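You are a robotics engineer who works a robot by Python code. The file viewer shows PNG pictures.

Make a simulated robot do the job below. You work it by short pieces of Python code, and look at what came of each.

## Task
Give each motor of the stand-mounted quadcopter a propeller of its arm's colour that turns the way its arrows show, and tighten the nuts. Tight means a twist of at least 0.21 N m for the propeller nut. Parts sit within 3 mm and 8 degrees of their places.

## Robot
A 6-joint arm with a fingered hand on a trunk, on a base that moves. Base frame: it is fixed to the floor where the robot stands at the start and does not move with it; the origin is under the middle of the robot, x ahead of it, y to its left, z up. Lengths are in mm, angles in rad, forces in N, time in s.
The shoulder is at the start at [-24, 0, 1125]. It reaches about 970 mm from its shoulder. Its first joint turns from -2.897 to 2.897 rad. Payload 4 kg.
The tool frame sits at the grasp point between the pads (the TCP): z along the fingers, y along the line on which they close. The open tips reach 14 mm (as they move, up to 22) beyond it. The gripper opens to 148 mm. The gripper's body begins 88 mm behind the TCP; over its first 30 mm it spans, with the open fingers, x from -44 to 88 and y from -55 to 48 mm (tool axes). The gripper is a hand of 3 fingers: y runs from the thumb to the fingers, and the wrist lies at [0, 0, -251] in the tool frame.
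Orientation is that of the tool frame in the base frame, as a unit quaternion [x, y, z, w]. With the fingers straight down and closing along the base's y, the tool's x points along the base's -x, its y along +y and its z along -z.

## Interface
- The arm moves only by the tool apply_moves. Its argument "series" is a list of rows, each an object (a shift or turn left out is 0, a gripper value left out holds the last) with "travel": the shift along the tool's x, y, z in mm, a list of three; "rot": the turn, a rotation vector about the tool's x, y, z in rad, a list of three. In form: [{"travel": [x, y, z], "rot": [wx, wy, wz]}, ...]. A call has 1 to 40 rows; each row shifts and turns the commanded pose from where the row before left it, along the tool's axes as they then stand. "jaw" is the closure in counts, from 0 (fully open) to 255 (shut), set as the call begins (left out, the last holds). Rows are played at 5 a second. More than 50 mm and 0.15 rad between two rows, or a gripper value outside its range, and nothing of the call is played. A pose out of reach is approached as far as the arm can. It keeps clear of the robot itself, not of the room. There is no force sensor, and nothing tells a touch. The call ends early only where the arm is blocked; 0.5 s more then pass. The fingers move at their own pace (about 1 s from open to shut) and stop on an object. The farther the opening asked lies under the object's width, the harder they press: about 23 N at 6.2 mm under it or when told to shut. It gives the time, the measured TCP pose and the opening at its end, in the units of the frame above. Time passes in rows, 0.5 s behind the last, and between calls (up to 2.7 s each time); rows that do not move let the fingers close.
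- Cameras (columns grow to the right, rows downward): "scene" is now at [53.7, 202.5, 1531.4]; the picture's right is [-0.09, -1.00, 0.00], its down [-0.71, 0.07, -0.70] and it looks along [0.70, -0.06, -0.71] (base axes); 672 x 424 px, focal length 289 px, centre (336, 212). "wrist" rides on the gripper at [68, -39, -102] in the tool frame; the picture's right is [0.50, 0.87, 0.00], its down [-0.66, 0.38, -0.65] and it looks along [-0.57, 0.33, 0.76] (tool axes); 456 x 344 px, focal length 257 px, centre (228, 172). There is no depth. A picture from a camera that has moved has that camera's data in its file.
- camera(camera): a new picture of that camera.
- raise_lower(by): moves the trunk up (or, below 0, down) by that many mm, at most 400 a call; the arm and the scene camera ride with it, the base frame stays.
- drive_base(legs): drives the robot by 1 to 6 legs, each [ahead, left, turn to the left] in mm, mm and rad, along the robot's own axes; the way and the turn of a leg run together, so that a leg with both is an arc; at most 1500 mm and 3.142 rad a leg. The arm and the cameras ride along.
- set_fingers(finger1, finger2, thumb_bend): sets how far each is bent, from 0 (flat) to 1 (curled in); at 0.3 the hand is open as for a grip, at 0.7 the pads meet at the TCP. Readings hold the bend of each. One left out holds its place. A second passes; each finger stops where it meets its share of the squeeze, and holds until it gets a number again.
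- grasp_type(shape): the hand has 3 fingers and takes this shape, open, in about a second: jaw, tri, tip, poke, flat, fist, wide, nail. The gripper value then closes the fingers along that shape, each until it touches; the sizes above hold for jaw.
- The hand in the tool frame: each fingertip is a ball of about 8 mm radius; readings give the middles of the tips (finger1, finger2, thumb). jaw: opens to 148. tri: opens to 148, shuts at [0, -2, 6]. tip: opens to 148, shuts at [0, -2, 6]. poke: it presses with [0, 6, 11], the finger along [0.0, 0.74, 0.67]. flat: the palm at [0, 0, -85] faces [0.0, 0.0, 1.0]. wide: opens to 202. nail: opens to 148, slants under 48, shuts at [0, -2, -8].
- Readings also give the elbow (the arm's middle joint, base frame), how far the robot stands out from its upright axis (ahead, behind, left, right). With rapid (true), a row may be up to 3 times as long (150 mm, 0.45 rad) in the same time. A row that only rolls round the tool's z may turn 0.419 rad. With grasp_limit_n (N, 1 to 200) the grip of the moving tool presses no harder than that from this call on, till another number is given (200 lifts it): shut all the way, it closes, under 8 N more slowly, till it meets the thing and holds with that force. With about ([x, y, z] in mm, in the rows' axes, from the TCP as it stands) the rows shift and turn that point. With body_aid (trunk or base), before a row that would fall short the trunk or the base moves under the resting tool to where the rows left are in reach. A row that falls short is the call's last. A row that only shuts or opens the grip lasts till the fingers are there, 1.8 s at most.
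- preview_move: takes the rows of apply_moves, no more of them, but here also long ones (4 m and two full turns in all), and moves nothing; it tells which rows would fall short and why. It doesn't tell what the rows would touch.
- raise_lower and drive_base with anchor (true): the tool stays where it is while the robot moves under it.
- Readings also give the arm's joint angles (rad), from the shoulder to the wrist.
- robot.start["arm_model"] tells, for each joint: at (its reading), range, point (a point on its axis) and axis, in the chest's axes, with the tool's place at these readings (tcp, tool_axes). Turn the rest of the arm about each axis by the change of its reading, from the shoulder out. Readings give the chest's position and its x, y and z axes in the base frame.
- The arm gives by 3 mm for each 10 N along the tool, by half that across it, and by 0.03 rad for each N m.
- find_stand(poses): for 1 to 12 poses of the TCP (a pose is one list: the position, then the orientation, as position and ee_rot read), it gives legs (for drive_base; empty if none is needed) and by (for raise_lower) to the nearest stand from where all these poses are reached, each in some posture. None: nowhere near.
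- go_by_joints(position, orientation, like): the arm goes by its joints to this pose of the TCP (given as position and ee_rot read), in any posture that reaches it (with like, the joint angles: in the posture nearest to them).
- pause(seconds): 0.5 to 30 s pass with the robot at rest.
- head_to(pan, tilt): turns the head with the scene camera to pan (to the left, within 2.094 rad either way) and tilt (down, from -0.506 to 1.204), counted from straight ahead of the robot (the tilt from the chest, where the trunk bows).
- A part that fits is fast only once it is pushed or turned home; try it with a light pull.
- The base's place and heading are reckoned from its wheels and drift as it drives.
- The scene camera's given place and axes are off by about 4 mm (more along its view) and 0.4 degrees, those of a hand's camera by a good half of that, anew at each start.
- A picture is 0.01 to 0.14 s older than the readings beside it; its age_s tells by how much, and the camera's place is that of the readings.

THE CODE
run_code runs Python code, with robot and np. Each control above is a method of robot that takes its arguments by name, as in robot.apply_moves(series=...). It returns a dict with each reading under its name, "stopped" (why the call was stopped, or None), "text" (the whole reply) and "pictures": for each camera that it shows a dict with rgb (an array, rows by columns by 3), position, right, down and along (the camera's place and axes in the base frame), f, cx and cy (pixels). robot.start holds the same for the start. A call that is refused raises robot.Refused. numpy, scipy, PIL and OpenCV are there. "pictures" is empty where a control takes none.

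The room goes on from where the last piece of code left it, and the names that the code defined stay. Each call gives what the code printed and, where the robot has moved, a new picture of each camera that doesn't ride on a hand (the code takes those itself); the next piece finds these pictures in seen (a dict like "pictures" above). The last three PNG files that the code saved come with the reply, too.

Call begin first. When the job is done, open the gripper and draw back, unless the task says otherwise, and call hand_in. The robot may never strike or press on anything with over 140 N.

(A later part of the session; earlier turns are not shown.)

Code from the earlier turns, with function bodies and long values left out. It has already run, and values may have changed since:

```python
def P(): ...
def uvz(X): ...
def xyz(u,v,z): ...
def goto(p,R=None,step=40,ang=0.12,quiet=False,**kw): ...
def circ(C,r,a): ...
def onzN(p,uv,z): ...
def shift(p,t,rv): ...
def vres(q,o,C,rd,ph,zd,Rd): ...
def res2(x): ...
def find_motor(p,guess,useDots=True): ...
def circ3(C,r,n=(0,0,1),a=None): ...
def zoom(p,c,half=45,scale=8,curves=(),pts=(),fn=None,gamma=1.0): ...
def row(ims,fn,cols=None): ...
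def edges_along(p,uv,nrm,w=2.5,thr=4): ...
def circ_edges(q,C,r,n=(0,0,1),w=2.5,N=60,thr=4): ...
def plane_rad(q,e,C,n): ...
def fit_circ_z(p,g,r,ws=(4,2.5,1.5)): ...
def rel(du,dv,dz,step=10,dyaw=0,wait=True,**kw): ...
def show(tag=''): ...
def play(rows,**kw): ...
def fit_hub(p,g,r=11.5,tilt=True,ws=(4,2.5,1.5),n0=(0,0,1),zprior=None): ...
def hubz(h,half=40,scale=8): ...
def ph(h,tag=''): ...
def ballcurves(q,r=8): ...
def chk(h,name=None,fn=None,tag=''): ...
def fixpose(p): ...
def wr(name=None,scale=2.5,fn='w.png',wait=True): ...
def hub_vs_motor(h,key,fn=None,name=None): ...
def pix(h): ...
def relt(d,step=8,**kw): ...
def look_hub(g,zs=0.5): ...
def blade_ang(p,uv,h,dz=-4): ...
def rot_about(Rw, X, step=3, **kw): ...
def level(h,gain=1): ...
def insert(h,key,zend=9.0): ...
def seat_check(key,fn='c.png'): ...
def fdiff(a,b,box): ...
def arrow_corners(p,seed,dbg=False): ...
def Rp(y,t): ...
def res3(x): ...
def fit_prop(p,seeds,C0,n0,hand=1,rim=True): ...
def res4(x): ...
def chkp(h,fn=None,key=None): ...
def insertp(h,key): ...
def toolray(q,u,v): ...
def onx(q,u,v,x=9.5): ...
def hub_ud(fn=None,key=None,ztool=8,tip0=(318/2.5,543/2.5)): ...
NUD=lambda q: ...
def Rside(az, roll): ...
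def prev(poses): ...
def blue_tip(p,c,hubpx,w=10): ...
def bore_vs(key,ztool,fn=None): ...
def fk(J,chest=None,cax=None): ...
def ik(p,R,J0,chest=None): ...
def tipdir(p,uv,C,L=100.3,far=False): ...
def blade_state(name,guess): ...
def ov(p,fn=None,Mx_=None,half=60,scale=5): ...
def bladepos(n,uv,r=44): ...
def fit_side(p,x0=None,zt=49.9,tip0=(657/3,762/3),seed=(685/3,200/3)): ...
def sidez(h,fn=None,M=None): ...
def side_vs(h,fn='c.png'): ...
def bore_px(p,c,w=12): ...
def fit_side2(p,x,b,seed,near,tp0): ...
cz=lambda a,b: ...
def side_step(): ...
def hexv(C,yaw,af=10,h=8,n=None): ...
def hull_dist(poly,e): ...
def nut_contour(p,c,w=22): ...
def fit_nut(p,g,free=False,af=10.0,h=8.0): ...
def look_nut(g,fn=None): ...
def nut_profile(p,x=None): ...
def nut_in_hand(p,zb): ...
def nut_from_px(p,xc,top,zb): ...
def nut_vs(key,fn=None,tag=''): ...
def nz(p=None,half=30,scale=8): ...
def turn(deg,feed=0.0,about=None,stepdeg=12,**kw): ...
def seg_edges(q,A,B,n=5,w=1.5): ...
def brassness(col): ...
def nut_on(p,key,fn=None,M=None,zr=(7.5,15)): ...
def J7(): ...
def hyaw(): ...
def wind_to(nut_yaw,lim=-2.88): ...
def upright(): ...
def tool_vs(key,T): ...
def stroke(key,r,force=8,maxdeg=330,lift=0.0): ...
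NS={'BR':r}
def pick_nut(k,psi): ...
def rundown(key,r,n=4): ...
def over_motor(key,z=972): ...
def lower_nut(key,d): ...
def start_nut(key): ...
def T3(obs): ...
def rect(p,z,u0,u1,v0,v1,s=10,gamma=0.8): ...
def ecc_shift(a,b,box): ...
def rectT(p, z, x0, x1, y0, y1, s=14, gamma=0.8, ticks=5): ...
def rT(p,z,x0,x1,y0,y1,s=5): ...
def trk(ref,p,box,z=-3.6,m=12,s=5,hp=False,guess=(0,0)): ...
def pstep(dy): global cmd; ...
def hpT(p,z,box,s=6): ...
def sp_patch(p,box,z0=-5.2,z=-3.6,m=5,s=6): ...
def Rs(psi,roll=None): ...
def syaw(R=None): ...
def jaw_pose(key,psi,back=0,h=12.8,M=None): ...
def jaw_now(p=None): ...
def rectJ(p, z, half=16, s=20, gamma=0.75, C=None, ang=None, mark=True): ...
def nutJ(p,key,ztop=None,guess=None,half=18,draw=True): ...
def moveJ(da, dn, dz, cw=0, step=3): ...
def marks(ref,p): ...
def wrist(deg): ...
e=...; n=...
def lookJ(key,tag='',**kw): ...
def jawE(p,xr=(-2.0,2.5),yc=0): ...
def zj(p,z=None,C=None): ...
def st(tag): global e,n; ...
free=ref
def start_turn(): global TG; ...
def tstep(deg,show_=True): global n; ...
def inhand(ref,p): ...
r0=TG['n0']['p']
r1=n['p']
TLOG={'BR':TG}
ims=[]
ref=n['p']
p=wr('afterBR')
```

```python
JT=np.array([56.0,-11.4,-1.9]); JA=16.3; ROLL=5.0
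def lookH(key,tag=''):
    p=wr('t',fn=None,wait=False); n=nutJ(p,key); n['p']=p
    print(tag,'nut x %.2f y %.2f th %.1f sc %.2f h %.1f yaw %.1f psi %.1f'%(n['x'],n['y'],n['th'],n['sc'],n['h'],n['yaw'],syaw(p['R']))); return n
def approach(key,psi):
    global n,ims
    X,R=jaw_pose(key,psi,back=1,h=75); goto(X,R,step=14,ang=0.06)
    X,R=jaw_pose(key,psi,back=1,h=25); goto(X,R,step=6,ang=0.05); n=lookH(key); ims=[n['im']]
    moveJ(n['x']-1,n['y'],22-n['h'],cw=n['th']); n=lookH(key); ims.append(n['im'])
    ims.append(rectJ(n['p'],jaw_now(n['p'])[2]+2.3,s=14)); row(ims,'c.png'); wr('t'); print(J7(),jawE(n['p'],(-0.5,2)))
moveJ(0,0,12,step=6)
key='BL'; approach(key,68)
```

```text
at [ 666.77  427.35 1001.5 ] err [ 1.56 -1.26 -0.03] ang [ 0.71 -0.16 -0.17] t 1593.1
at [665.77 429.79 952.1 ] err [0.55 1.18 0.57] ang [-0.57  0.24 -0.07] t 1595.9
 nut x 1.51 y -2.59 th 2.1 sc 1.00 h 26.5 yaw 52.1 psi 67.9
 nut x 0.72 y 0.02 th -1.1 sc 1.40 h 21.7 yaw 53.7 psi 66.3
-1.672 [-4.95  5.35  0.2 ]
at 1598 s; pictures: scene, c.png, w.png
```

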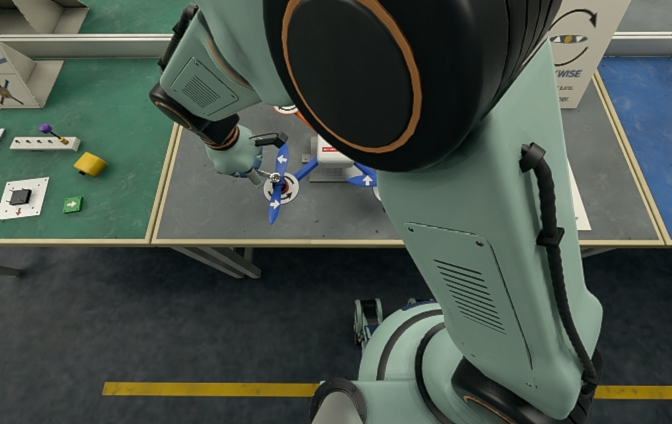

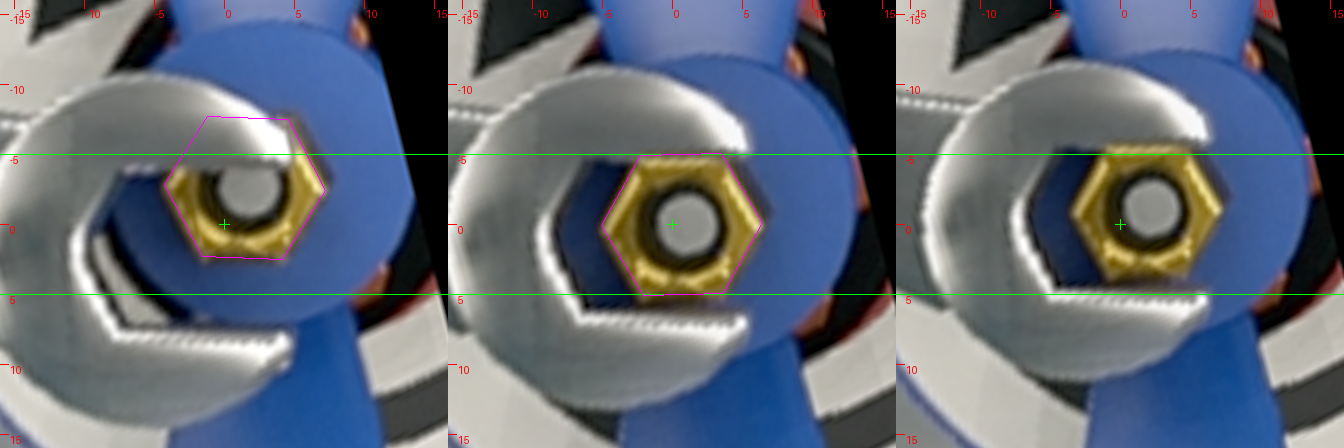

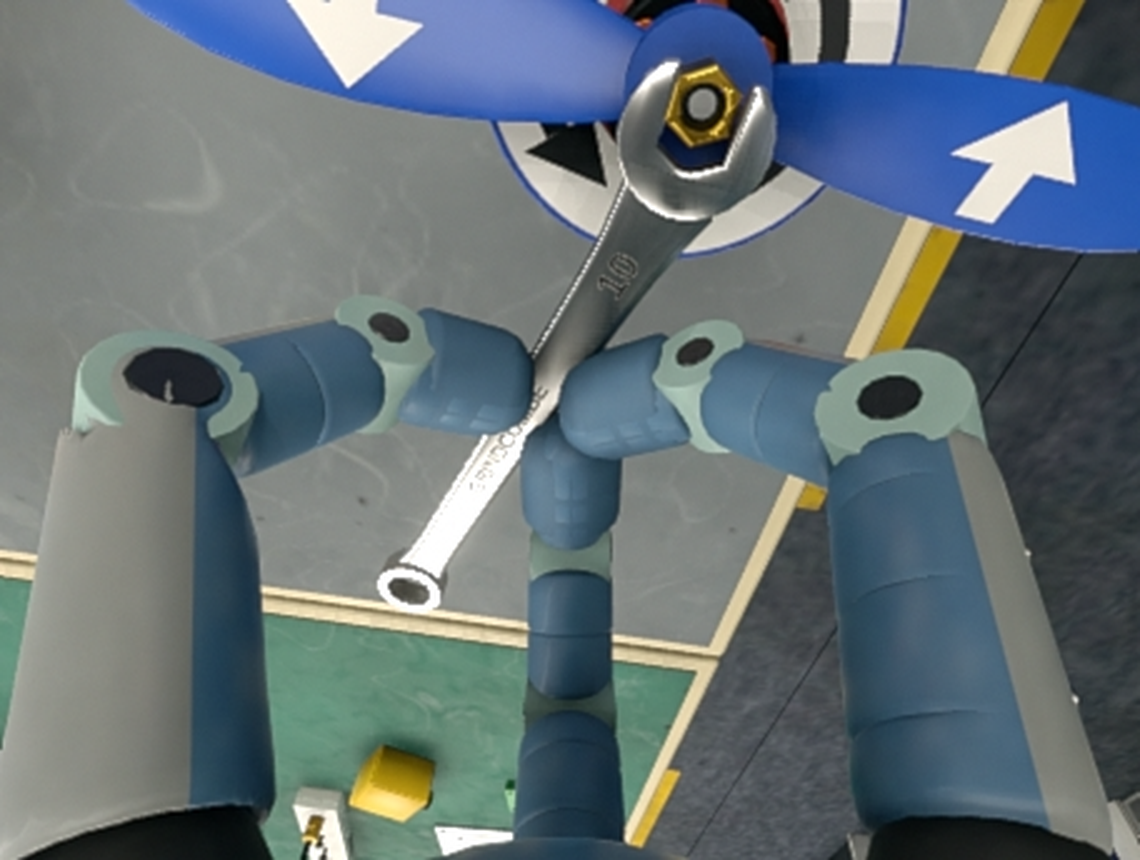

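```python
def st(tag):
    global n,e,ax_
    n=lookJ(key,tag); e=jawE(n['p'],(-0.5,2.0),n['y']); m=marks(ref,n['p']); t=trk(ref,n['p'],(38,52,-24,3),m=3.5); ax_=t[0]
    print('    jaw',e,'off %.2f'%(n['y']-e[2]),'head',t,'marks',m); ims.append(zj(n['p']).resize((468,378)))
def lower_jaw():
    global ref,ims,n
    moveJ(-10.3,0,0,cw=0.7*n['th']); moveJ(0,0,-4.5); n=lookH(key); hs=[n['h']]
    moveJ(0,n['y'] if abs(n['y'])>0.4 else 0,13.2-(0.5*n['h']+0.5*17.5),step=2); ref=wr('t',fn=None,wait=False); ims=[]; st('low')
    off=n['y']-e[2]-0.17
    moveJ(n['x']-9.8,off if abs(off)>0.3 else 0,0); st('near')
    row(ims,'c.png',4)
lower_jaw()
```

```text
nut x 11.37 y 0.42 th -4.5 sc 1.19 h 18.1 yaw 57.5 psi 66.8
low nut x 11.56 y -0.54 th -3.9 sc 1.19 h 13.2 yaw 57.0 psi 66.8
    jaw [-5.5   4.8  -0.35] off -0.19 head [-0.02 -0.04  0.99] marks [ 0.02  0.01 -0.01  0.02 -0.02  0.02]
near nut x 9.69 y -0.37 th 1.2 sc 1.51 h 13.5 yaw 51.9 psi 66.8
    jaw [-5.4   4.9  -0.25] off -0.12 head [-0.12  0.1   0.82] marks [ 0.02  0.01  0.01  0.03 -0.05 -0.  ]
at 1603 s; pictures: scene, c.png
```

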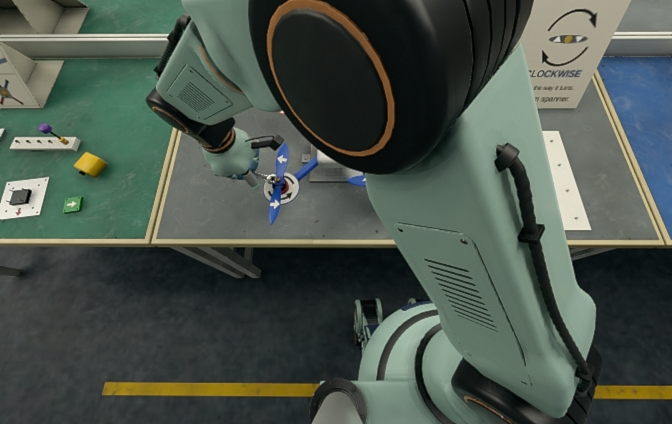

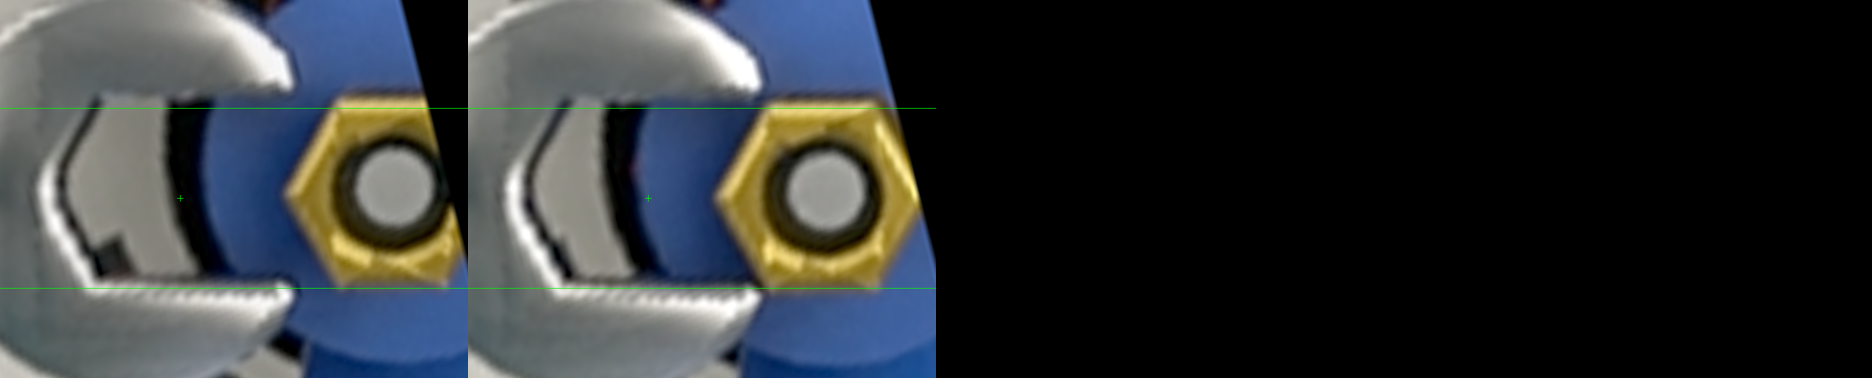

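```python
ims=[]; moveJ(1.4,0,0); st('a'); row(ims,'c.png',2)
```

```text
a nut x 9.18 y -0.18 th 0.0 sc 1.49 h 13.4 yaw 53.1 psi 66.8
    jaw [-5.4   4.9  -0.25] off 0.07 head [-0.13  0.12  0.79] marks [ 0.05  0.01  0.01  0.03 -0.05  0.  ]
at 1604 s; pictures: scene, c.png
```

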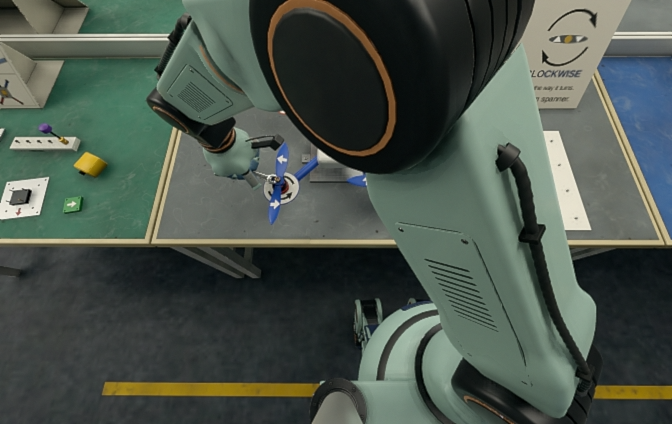

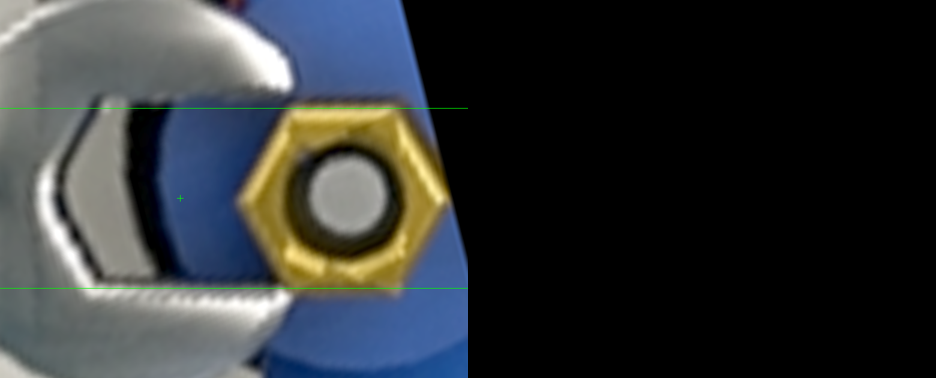

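```python
ims=[]; moveJ(1.0,0,0); st('a')
if ax_>-0.35 and n['x']<8.7: moveJ(1.0,0,0); st('b')
row(ims,'c.png',2)
```

```text
a nut x 7.47 y -0.17 th -0.3 sc 1.43 h 13.6 yaw 53.3 psi 66.7
    jaw [-5.45  4.85 -0.3 ] off 0.13 head [-0.16  0.14  0.66] marks [ 0.03  0.04  0.02  0.02 -0.04 -0.02]
b nut x 6.46 y -0.06 th -0.3 sc 1.40 h 13.3 yaw 53.3 psi 66.7
    jaw [-5.4   4.9  -0.25] off 0.19 head [-0.15  0.19  0.57] marks [ 0.06  0.04  0.06  0.03 -0.07  0.01]
at 1606 s; pictures: scene, c.png
```

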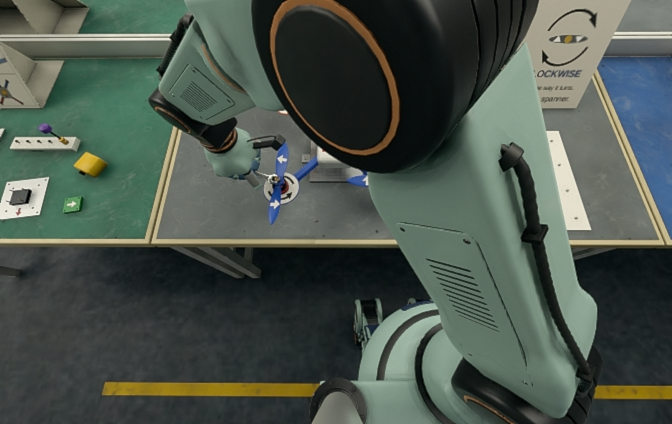

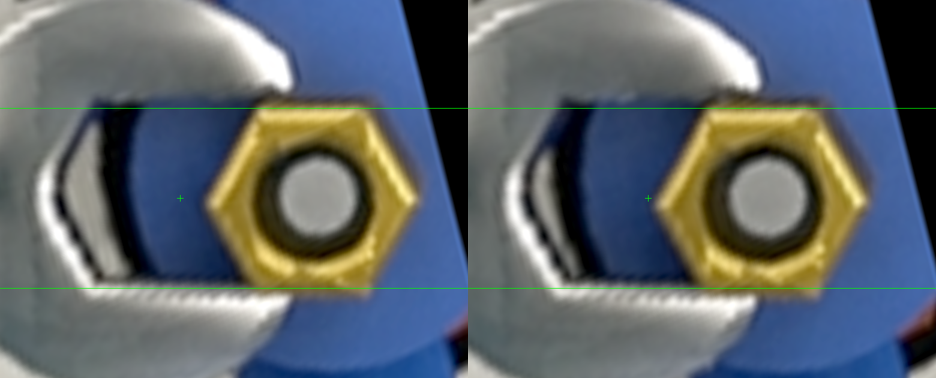

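```python
def home_and_turn(nsteps=8):
    global ims,free,r0
    ims=[]; moveJ(3,0,0,step=1.5); st('in'); moveJ(n['x']-0.6,0,0,step=1.5); st('home')
    free=r0=n['p']; start_turn(); y0=n['yaw']
    for i in range(nsteps):
        lag,give=tstep(2); print('      turned %.1f at pinch %.2f %.2f'%(((y0-n['yaw']+30)%60-30,)+inhand(r0,n['p'])[3:]))
        if lag>2.0 or give>0.85: break
    ims.append(zj(n['p']).resize((468,378))); row(ims,'c.png',3); wr('t')
home_and_turn(8)
```

```text
in nut x 3.16 y -0.19 th -0.3 sc 1.26 h 14.3 yaw 53.4 psi 66.8
    jaw [-4.8   5.5   0.35] off -0.54 head [0.03 0.31 0.44] marks [ 0.05  0.06  0.1   0.   -0.02 -0.02]
home nut x 1.28 y 0.21 th -1.3 sc 1.16 h 13.2 yaw 54.4 psi 66.8
    jaw [-6.45  3.85 -1.3 ] off 1.51 head [-0.04  0.56  0.34] marks [0.08 0.11 0.08 0.1  0.   0.01]
cmd 2.0 psi 64.8 nutyaw 54.4 th -3.2 x 1.14 y 0.21 h 12.9 | lag 0.04 give 0.13 [ 0.12  0.07  0.22  0.09 -0.05  0.07] 6.1
      turned -0.0 at pinch 0.18 0.12
cmd 4.0 psi 62.9 nutyaw 53.4 th -4.2 x 1.23 y 0.06 h 12.8 | lag 0.26 give 0.21 [ 0.25  0.2   0.34  0.13 -0.08  0.13] 6.1
      turned 1.0 at pinch 0.26 0.36
cmd 6.0 psi 60.9 nutyaw 52.8 th -5.6 x 1.12 y -0.06 h 13.4 | lag 0.38 give 0.27 [0.32 0.22 0.44 0.17 0.08 0.05] 6.1
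      turned 1.5 at pinch 0.40 0.36
cmd 8.0 psi 58.9 nutyaw 49.6 th -4.5 x 1.18 y -0.24 h 12.9 | lag 0.51 give 0.32 [0.34 0.23 0.53 0.11 0.11 0.14] 6.1
      turned 4.7 at pinch 0.47 0.51
cmd 10.0 psi 57.0 nutyaw 49.0 th -5.7 x 1.29 y -0.58 h 12.8 | lag 0.97 give 0.36 [0.38 0.23 0.6  0.04 0.3  0.11] 6.1
      turned 5.4 at pinch 0.55 0.54
cmd 12.0 psi 55.0 nutyaw 47.2 th -5.8 x 1.24 y -0.28 h 13.5 | lag 0.73 give 0.40 [0.49 0.3  0.63 0.2  0.29 0.17] 6.1
      turned 7.2 at pinch 0.54 0.61
cmd 14.0 psi 53.0 nutyaw 45.1 th -5.8 x 1.38 y -0.86 h 13.2 | lag 1.30 give 0.52 [0.59 0.39 0.85 0.02 0.38 0.18] 6.1
      turned 9.2 at pinch 0.68 0.71
cmd 16.0 psi 51.1 nutyaw 43.4 th -6.1 x 1.34 y -0.65 h 12.7 | lag 1.16 give 0.59 [0.69 0.4  0.94 0.08 0.34 0.19] 6.0
      turned 10.9 at pinch 0.75 0.75
at 1617 s; pictures: scene, c.png, w.png
```

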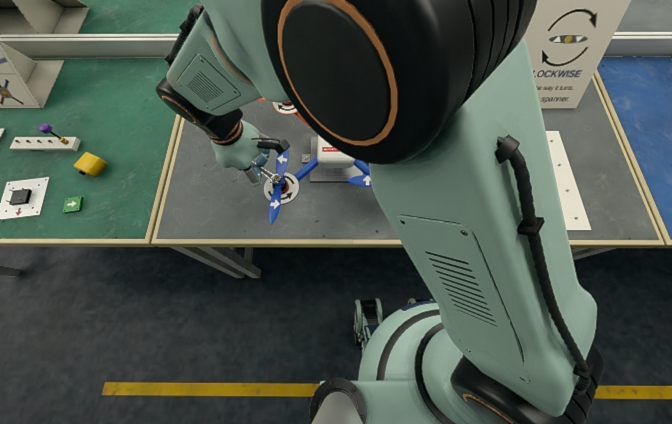

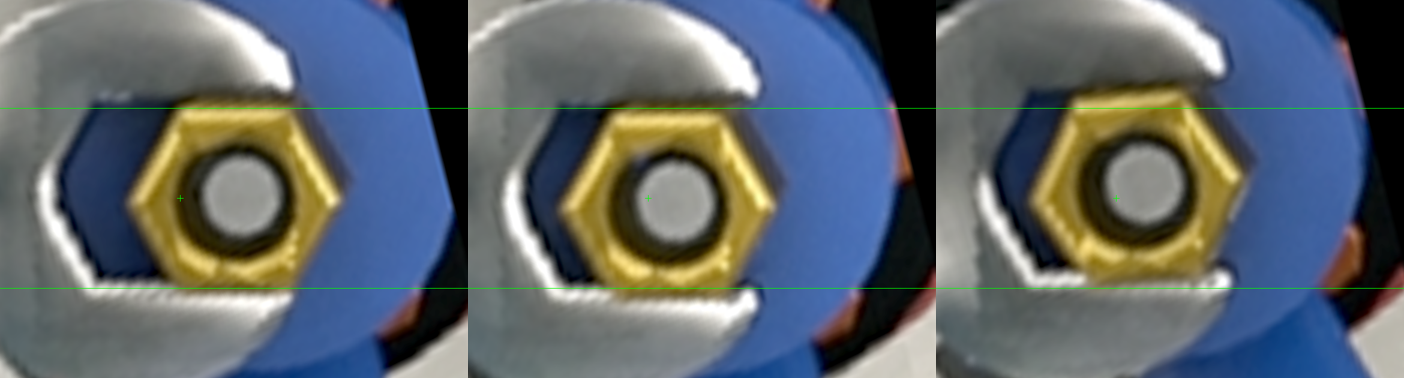

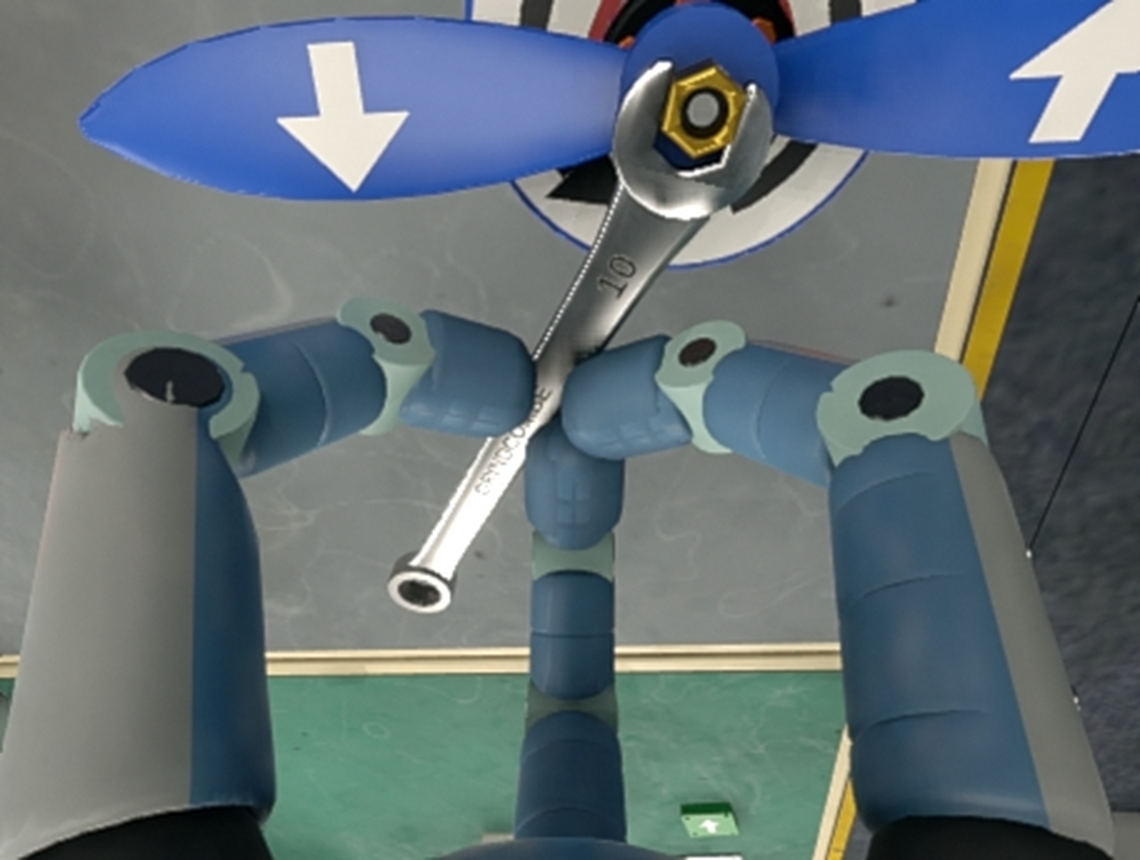

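```python
def finish_nut(extra=(2,)):
    global ims,ref
    for d_ in extra:
        tstep(d_); print('      at pinch %.2f %.2f'%inhand(r0,n['p'])[3:])
    for d_ in (-1.5,-1.5,-1.5,-1.3):
        tstep(d_); print('      at pinch %.2f %.2f'%inhand(r0,n['p'])[3:])
    TLOG[key]=TG; ims=[]; ref=n['p']; x0=n['x']
    for i in range(3):
        moveJ(-(11-x0)/3,0,0,step=2); st('out')
        if i==1: NS[key]['tight']=n['yaw']
    row(ims,'c.png',3)
finish_nut()
```

```text
cmd 18.0 psi 49.2 nutyaw 42.3 th -6.8 x 1.32 y -0.71 h 14.0 | lag 1.31 give 0.68 [0.81 0.49 1.07 0.14 0.38 0.21] 6.0
      at pinch 0.84 0.82
cmd 16.5 psi 50.1 nutyaw 43.2 th -6.8 x 1.19 y -0.22 h 11.8 | lag 0.26 give 0.58 [0.72 0.42 0.9  0.18 0.27 0.25] 6.0
      at pinch 0.67 0.70
cmd 15.0 psi 51.7 nutyaw 41.1 th -3.1 x 0.98 y 0.31 h 13.9 | lag -0.26 give 0.40 [ 0.46  0.26  0.65  0.24 -0.13  0.25] 6.0
      at pinch 0.51 0.56
cmd 13.5 psi 53.0 nutyaw 41.8 th -2.6 x 0.72 y 0.53 h 14.0 | lag -0.75 give 0.29 [ 0.33  0.19  0.46  0.3  -0.17  0.24] 6.1
      at pinch 0.32 0.46
cmd 12.2 psi 54.5 nutyaw 42.0 th -1.2 x 0.54 y 0.31 h 13.8 | lag -0.37 give 0.18 [ 0.18  0.09  0.32  0.2  -0.26  0.23] 6.1
      at pinch 0.22 0.36
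out nut x 4.54 y 0.50 th -0.8 sc 1.32 h 14.4 yaw 41.6 psi 54.5
    jaw [-5.    5.3   0.15] off 0.35 head [0.24 0.25 0.65] marks [ 0.   -0.   -0.05  0.09 -0.01 -0.08]
out nut x 8.50 y 0.44 th -0.5 sc 1.48 h 13.3 yaw 41.4 psi 54.6
    jaw [-5.1   5.2   0.05] off 0.39 head [ 3.52 -1.23  0.38] marks [-0.04 -0.08 -0.08  0.06  0.01 -0.02]
out nut x 11.71 y 0.38 th -4.1 sc 1.18 h 12.6 yaw 45.0 psi 54.6
    jaw [-5.35  4.95 -0.2 ] off 0.58 head [-0.13 -0.14  0.16] marks [-0.14 -0.11 -0.08 -0.05  0.01 -0.09]
at 1626 s; pictures: scene, c.png
```

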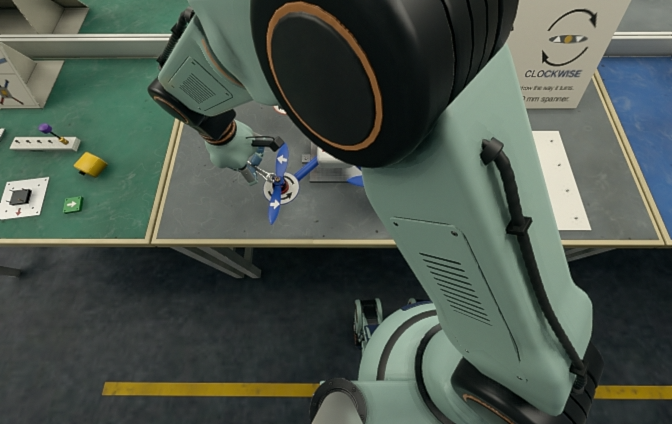

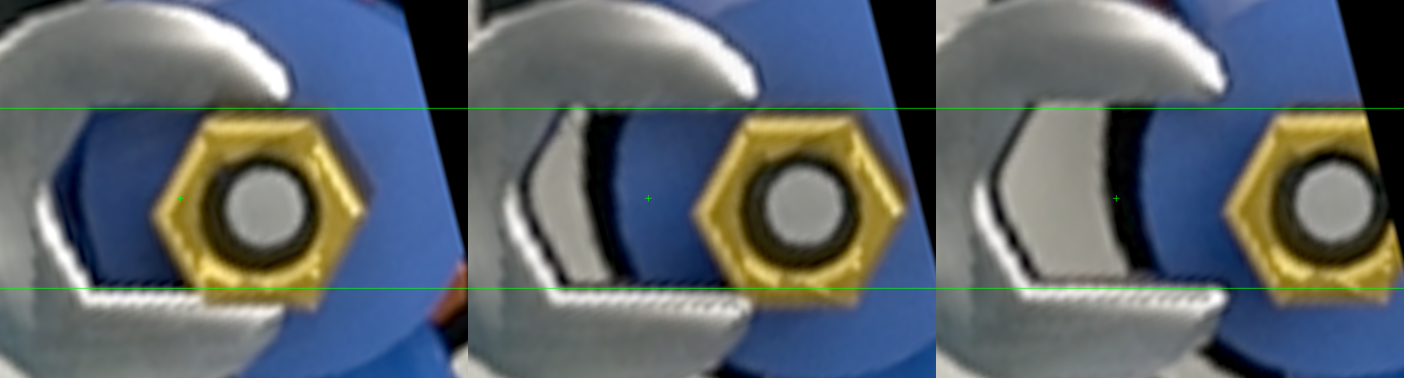

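```python
moveJ(0,0,12,step=4); moveJ(0,0,50,step=10); p=wr('afterBL',fn=None)
rectT(p,-3.6,-85,70,-25,10,s=10).save('d.png')
key='OL'
print(prev([jaw_pose(key,-13,back=1,h=75),jaw_pose(key,-13,back=12,h=13),jaw_pose(key,-33,back=12,h=13)]))
```

```text
(4, 'would fall short: row 2, 3, 4 (row 2: the arm is stretched; short by 43.0 mm and 0.157 rad; no clear posture reaches the last pose from here; it does with the base 100.0 mm ahead and 0.0 to the left; it does with the tool turned by [0.506, -0.157, 0.0] rad about the base axes; with body_aid the robot looks for a place from which the rows are in reach)\nfingertips at the last pose, as now bent (base frame): [[845.0, 587.0, 945.0], [856.0, 583.0, 945.0], [844.0, 566.0, 947.0]]')
at 1630 s; pictures: scene, d.png
```

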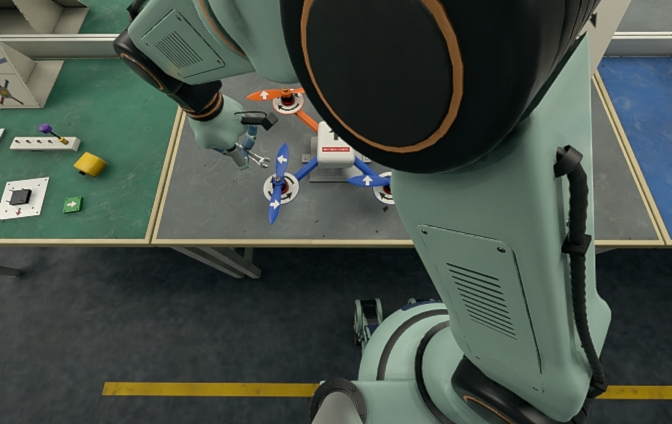

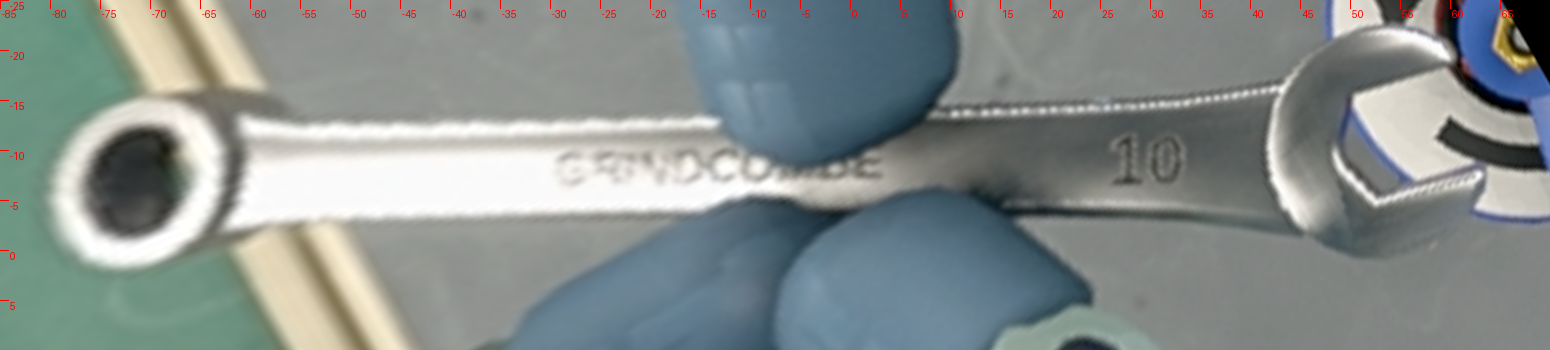

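```python
pz=uvz(P())[2]
for k,(ps,u_,v_) in enumerate([(-25,730,425),(-105,790,410)]):
    goto(xyz(u_,v_,pz),Rs(ps),step=14,ang=0.09,quiet=True); print(J7())
print(prev([jaw_pose(key,-193,back=1,h=75),jaw_pose(key,-193,back=12,h=13),jaw_pose(key,-213,back=0,h=13)]))
approach(key,-193)
```

```text
-0.304
0.92
(4, 'every row is in reach\nfingertips at the last pose, as now bent (base frame): [[726.0, 588.0, 946.0], [715.0, 592.0, 946.0], [727.0, 609.0, 948.0]]')
at [ 847.08  368.41 1001.  ] err [ 0.86 -0.96 -0.29] ang [ 0.04  0.26 -0.05] t 1644.6
at [845.58 370.16 951.9 ] err [-0.65  0.78  0.61] ang [ 0.04  0.26 -0.05] t 1647.3
 nut x 3.85 y -1.35 th -2.2 sc 1.27 h 23.2 yaw 35.5 psi 167.1
 nut x 0.57 y 0.18 th -0.1 sc 1.45 h 23.0 yaw 35.3 psi 168.9
2.295 [-5.4   4.9  -0.25]
at 1649 s; pictures: scene, c.png, w.png
```

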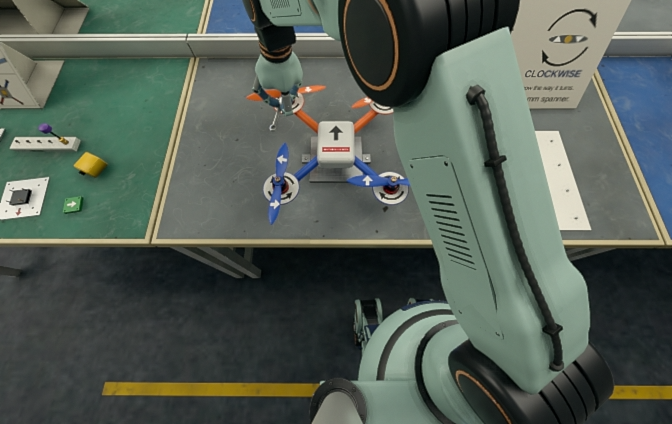

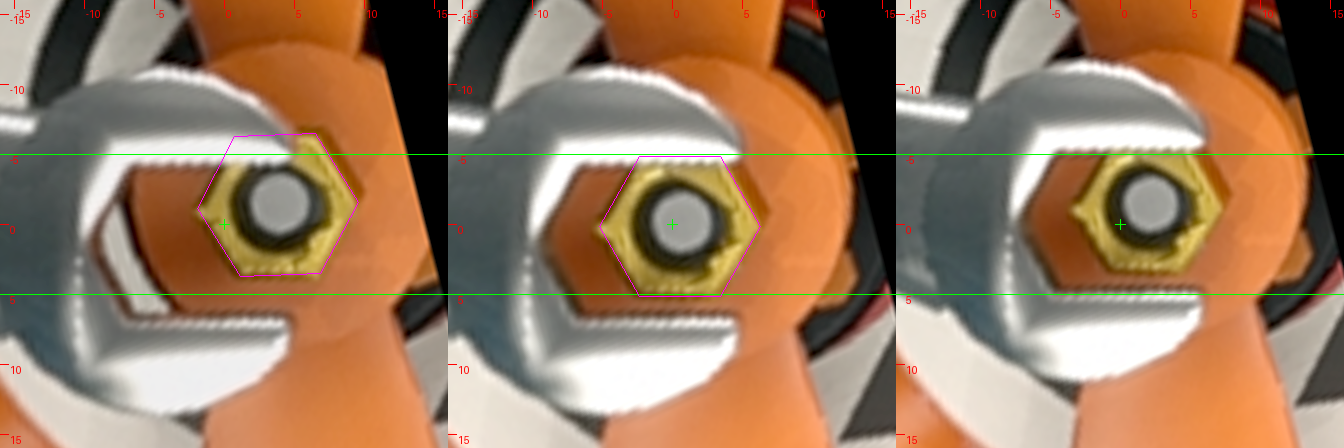

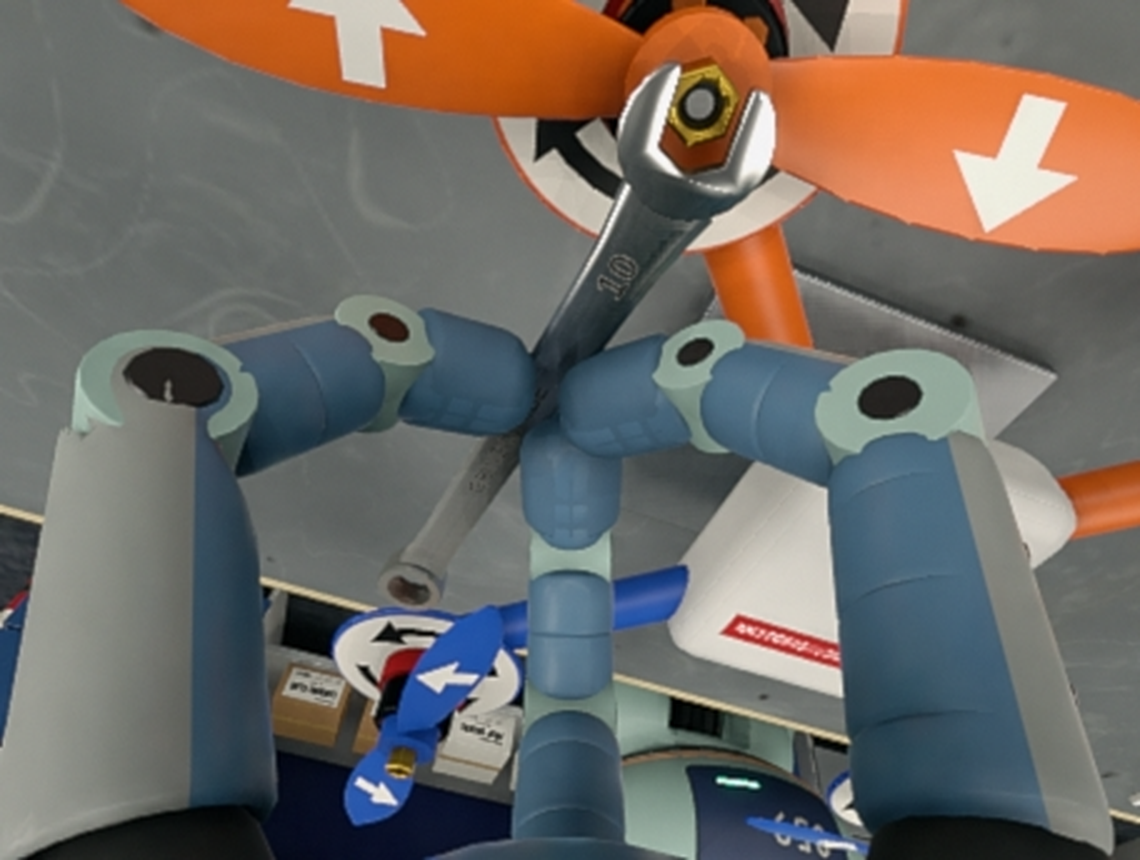

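```python
lower_jaw()
```

```text
nut x 11.59 y 0.30 th 0.3 sc 1.18 h 18.6 yaw 35.0 psi 169.0
low nut x 11.35 y 0.42 th -0.6 sc 1.31 h 14.8 yaw 35.8 psi 168.8
    jaw [-5.35  4.95 -0.2 ] off 0.62 head [-0.01  0.01  0.99] marks [ 0.    0.01 -0.   -0.01 -0.    0.  ]
near nut x 9.85 y -0.28 th 2.2 sc 1.53 h 14.0 yaw 33.0 psi 168.9
    jaw [-5.35  4.95 -0.2 ] off -0.08 head [-0.3   0.08  0.86] marks [-0.02  0.    0.01  0.03 -0.01 -0.02]
at 1655 s; pictures: scene, c.png
```

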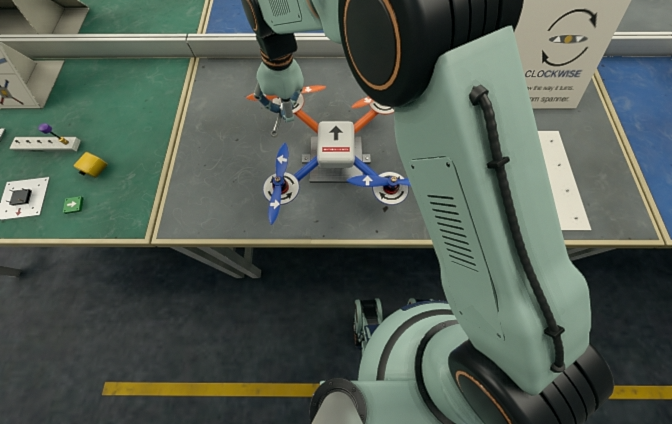

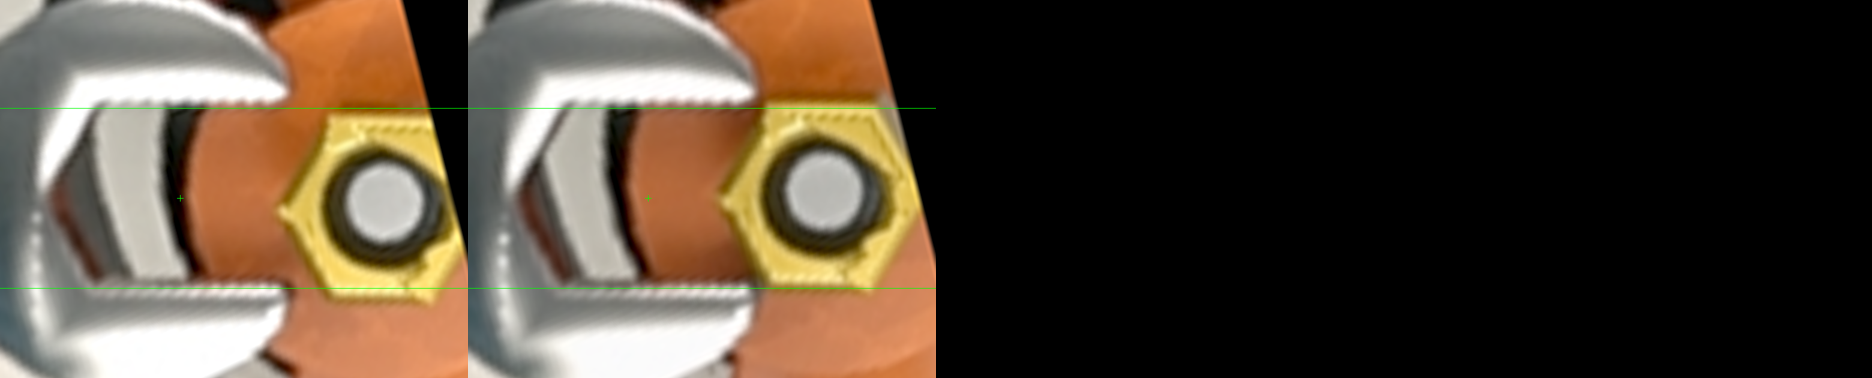

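```python
ims=[]; moveJ(0.6,-0.1,-1.0); st('a'); moveJ(n['x']-8.1,0,0); st('b'); row(ims,'c.png',2)
```

```text
a nut x 9.79 y -0.13 th 1.7 sc 1.51 h 14.2 yaw 33.5 psi 168.9
    jaw [-5.35  4.95 -0.2 ] off 0.07 head [-0.48  0.14  0.84] marks [0.03 0.03 0.03 0.01 0.01 0.1 ]
b nut x 7.40 y 0.29 th 0.2 sc 1.51 h 13.8 yaw 35.0 psi 168.9
    jaw [-5.45  4.85 -0.3 ] off 0.59 head [-2.78  0.23  0.65] marks [ 0.01  0.03  0.03 -0.02 -0.01  0.08]
at 1657 s; pictures: scene, c.png
```

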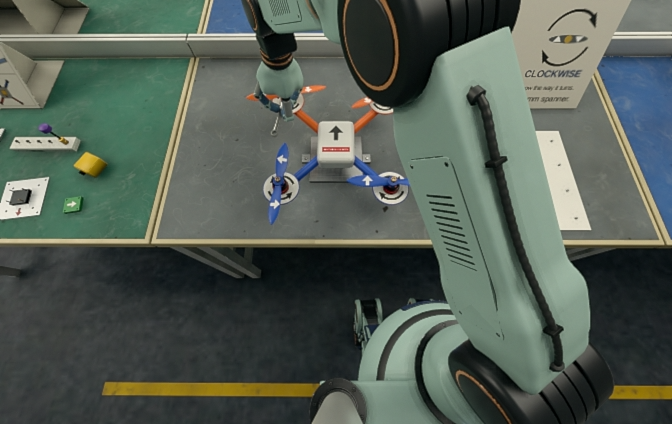

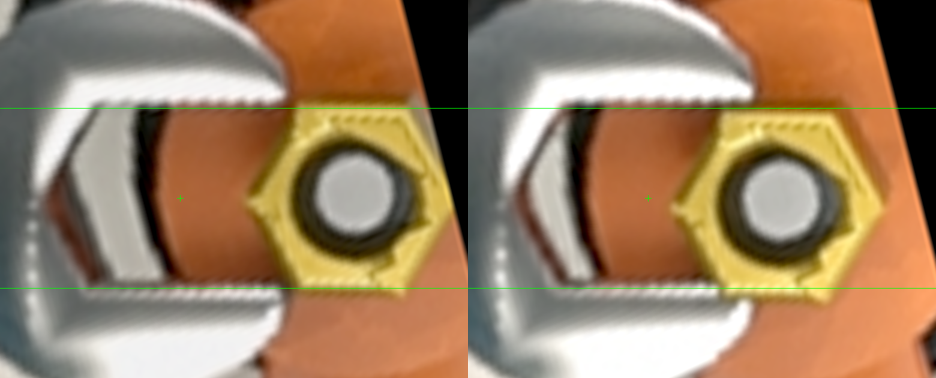

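```python
home_and_turn(8)
```

```text
in nut x 4.68 y 0.13 th 1.3 sc 1.36 h 13.3 yaw 33.8 psi 168.9
    jaw [-5.5   4.8  -0.35] off 0.48 head [-9.18  0.11  0.5 ] marks [-0.03  0.02  0.05 -0.03  0.01  0.06]
home nut x 0.48 y 0.11 th 0.5 sc 1.21 h 13.8 yaw 34.7 psi 168.9
    jaw [-5.6   4.7  -0.45] off 0.56 head [-0.   -0.04  0.39] marks [-0.04 -0.01  0.02 -0.02  0.02  0.08]
cmd 2.0 psi 167.3 nutyaw 34.9 th -1.3 x 0.50 y 0.09 h 12.9 | lag 0.35 give 0.01 [ 0.04 -0.01 -0.   -0.06  0.02 -0.02] 6.0
      turned -0.2 at pinch 0.01 0.02
cmd 4.0 psi 165.3 nutyaw 34.8 th -3.2 x 0.54 y -0.07 h 13.8 | lag 0.53 give 0.09 [ 0.08  0.06  0.16 -0.04  0.09  0.03] 6.1
      turned -0.1 at pinch 0.11 0.11
cmd 6.0 psi 163.2 nutyaw 34.7 th -5.2 x 0.56 y -0.07 h 13.5 | lag 0.43 give 0.24 [ 0.19  0.18  0.45 -0.02  0.3   0.02] 6.2
      turned -0.0 at pinch 0.33 0.34
cmd 8.0 psi 161.2 nutyaw 33.5 th -6.0 x 0.67 y -0.37 h 13.1 | lag 0.82 give 0.32 [ 0.28  0.22  0.58 -0.07  0.43  0.06] 6.2
      turned 1.2 at pinch 0.44 0.53
cmd 10.0 psi 159.2 nutyaw 31.1 th -5.7 x 0.67 y -0.38 h 13.1 | lag 0.77 give 0.34 [ 0.31  0.24  0.61 -0.04  0.48  0.05] 6.2
      turned 3.5 at pinch 0.43 0.54
cmd 12.0 psi 157.2 nutyaw 28.8 th -5.2 x 0.56 y -0.17 h 13.1 | lag 0.59 give 0.38 [0.4  0.28 0.64 0.05 0.47 0.04] 6.2
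      turned 5.9 at pinch 0.46 0.58
cmd 14.0 psi 155.4 nutyaw 27.9 th -6.2 x 0.61 y -0.37 h 13.5 | lag 0.95 give 0.43 [0.45 0.29 0.73 0.01 0.62 0.11] 6.2
      turned 6.8 at pinch 0.55 0.63
cmd 16.0 psi 153.3 nutyaw 25.9 th -6.3 x 0.64 y -0.37 h 14.5 | lag 0.89 give 0.56 [ 0.62  0.4   0.92 -0.06  0.77  0.09] 6.2
      turned 8.7 at pinch 0.65 0.76
at 1668 s; pictures: scene, c.png, w.png
```

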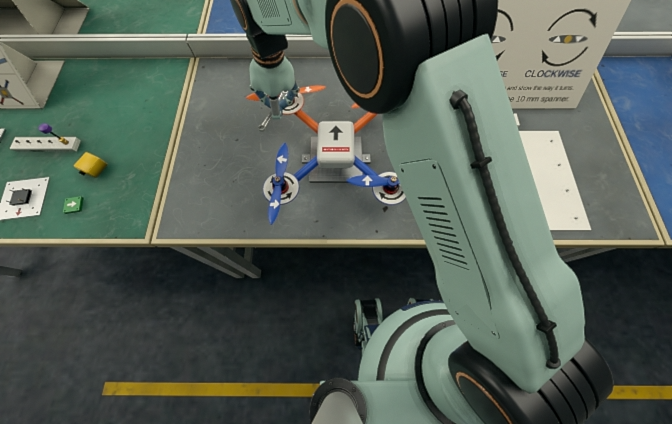

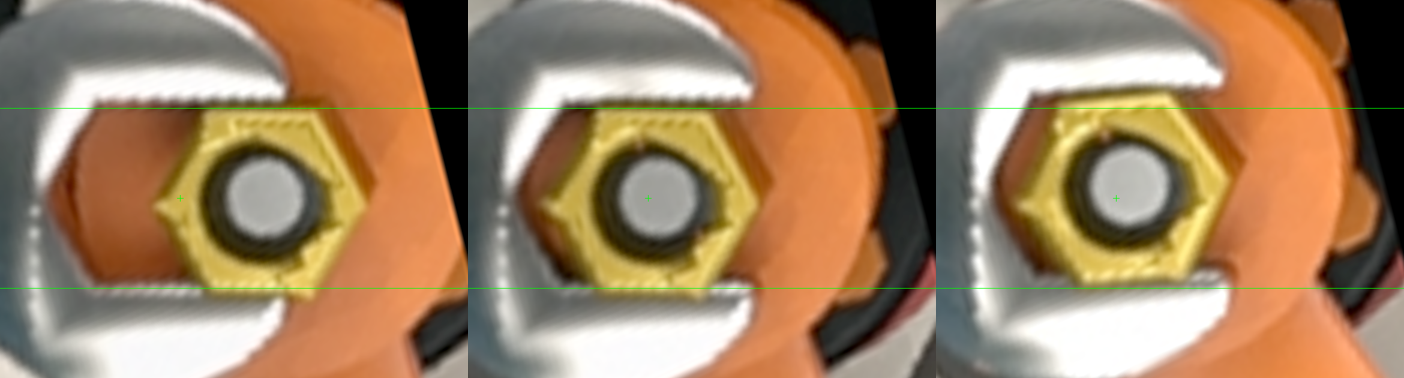

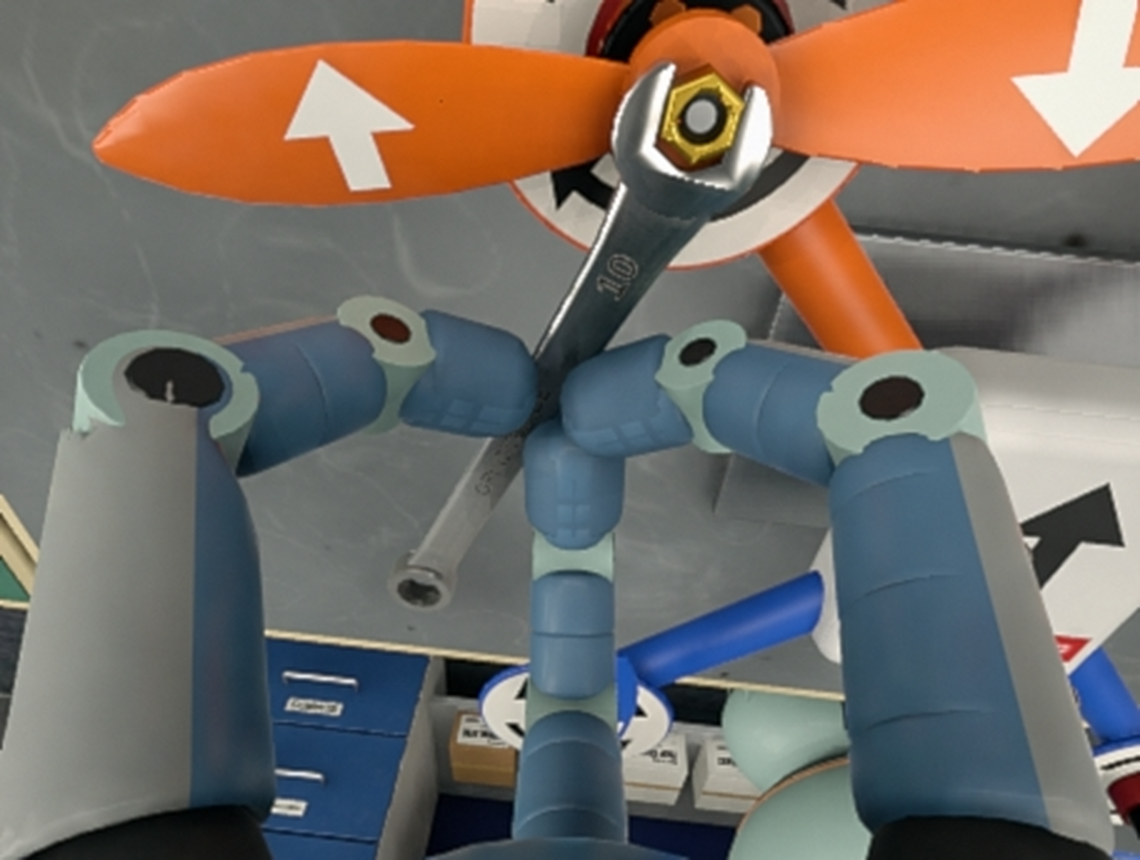

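```python
finish_nut((2,2)); print(J7())
```

```text
cmd 18.0 psi 151.3 nutyaw 24.2 th -6.6 x 0.75 y -0.93 h 14.2 | lag 1.44 give 0.60 [ 0.7   0.45  0.97 -0.08  0.94  0.11] 6.1
      at pinch 0.70 0.79
cmd 20.0 psi 149.4 nutyaw 21.4 th -5.8 x 0.82 y -1.02 h 13.5 | lag 1.61 give 0.74 [ 0.87  0.5   1.17 -0.1   1.1   0.07] 6.1
      at pinch 0.77 0.89
cmd 18.5 psi 150.4 nutyaw 22.3 th -5.6 x 0.69 y -0.44 h 13.7 | lag 0.53 give 0.64 [ 0.77  0.47  1.   -0.04  0.88  0.09] 6.1
      at pinch 0.62 0.75
cmd 17.0 psi 151.8 nutyaw 21.7 th -3.6 x 0.50 y 0.01 h 14.1 | lag 0.00 give 0.39 [0.42 0.27 0.64 0.11 0.52 0.11] 6.1
      at pinch 0.45 0.55
cmd 15.5 psi 153.4 nutyaw 22.6 th -2.9 x 0.20 y 0.35 h 13.5 | lag -0.35 give 0.28 [0.29 0.24 0.47 0.16 0.31 0.1 ] 6.2
      at pinch 0.31 0.39
cmd 14.2 psi 154.8 nutyaw 22.6 th -1.5 x 0.89 y 0.30 h 13.6 | lag 0.05 give 0.21 [ 0.11  0.1   0.42 -0.02  0.25  0.07] 6.2
      at pinch 0.22 0.29
out nut x 3.86 y 0.26 th -1.6 sc 1.29 h 13.3 yaw 22.7 psi 154.8
    jaw [-5.55  4.75 -0.4 ] off 0.66 head [ 1.76 -0.36  0.73] marks [-0.02  0.   -0.04  0.07 -0.07 -0.06]
out nut x 7.42 y -0.32 th -1.9 sc 1.48 h 12.8 yaw 22.9 psi 154.7
    jaw [-5.75  4.55 -0.6 ] off 0.28 head [-0.05 -0.13  0.41] marks [-0.05  0.02 -0.05  0.02 -0.   -0.04]
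out nut x 11.06 y 0.14 th -2.7 sc 1.35 h 13.4 yaw 23.9 psi 154.8
    jaw [-5.75  4.55 -0.6 ] off 0.74 head [-0.1  -0.16  0.37] marks [-0.09  0.01 -0.06  0.03  0.04 -0.02]
2.592
at 1678 s; pictures: scene, c.png
```

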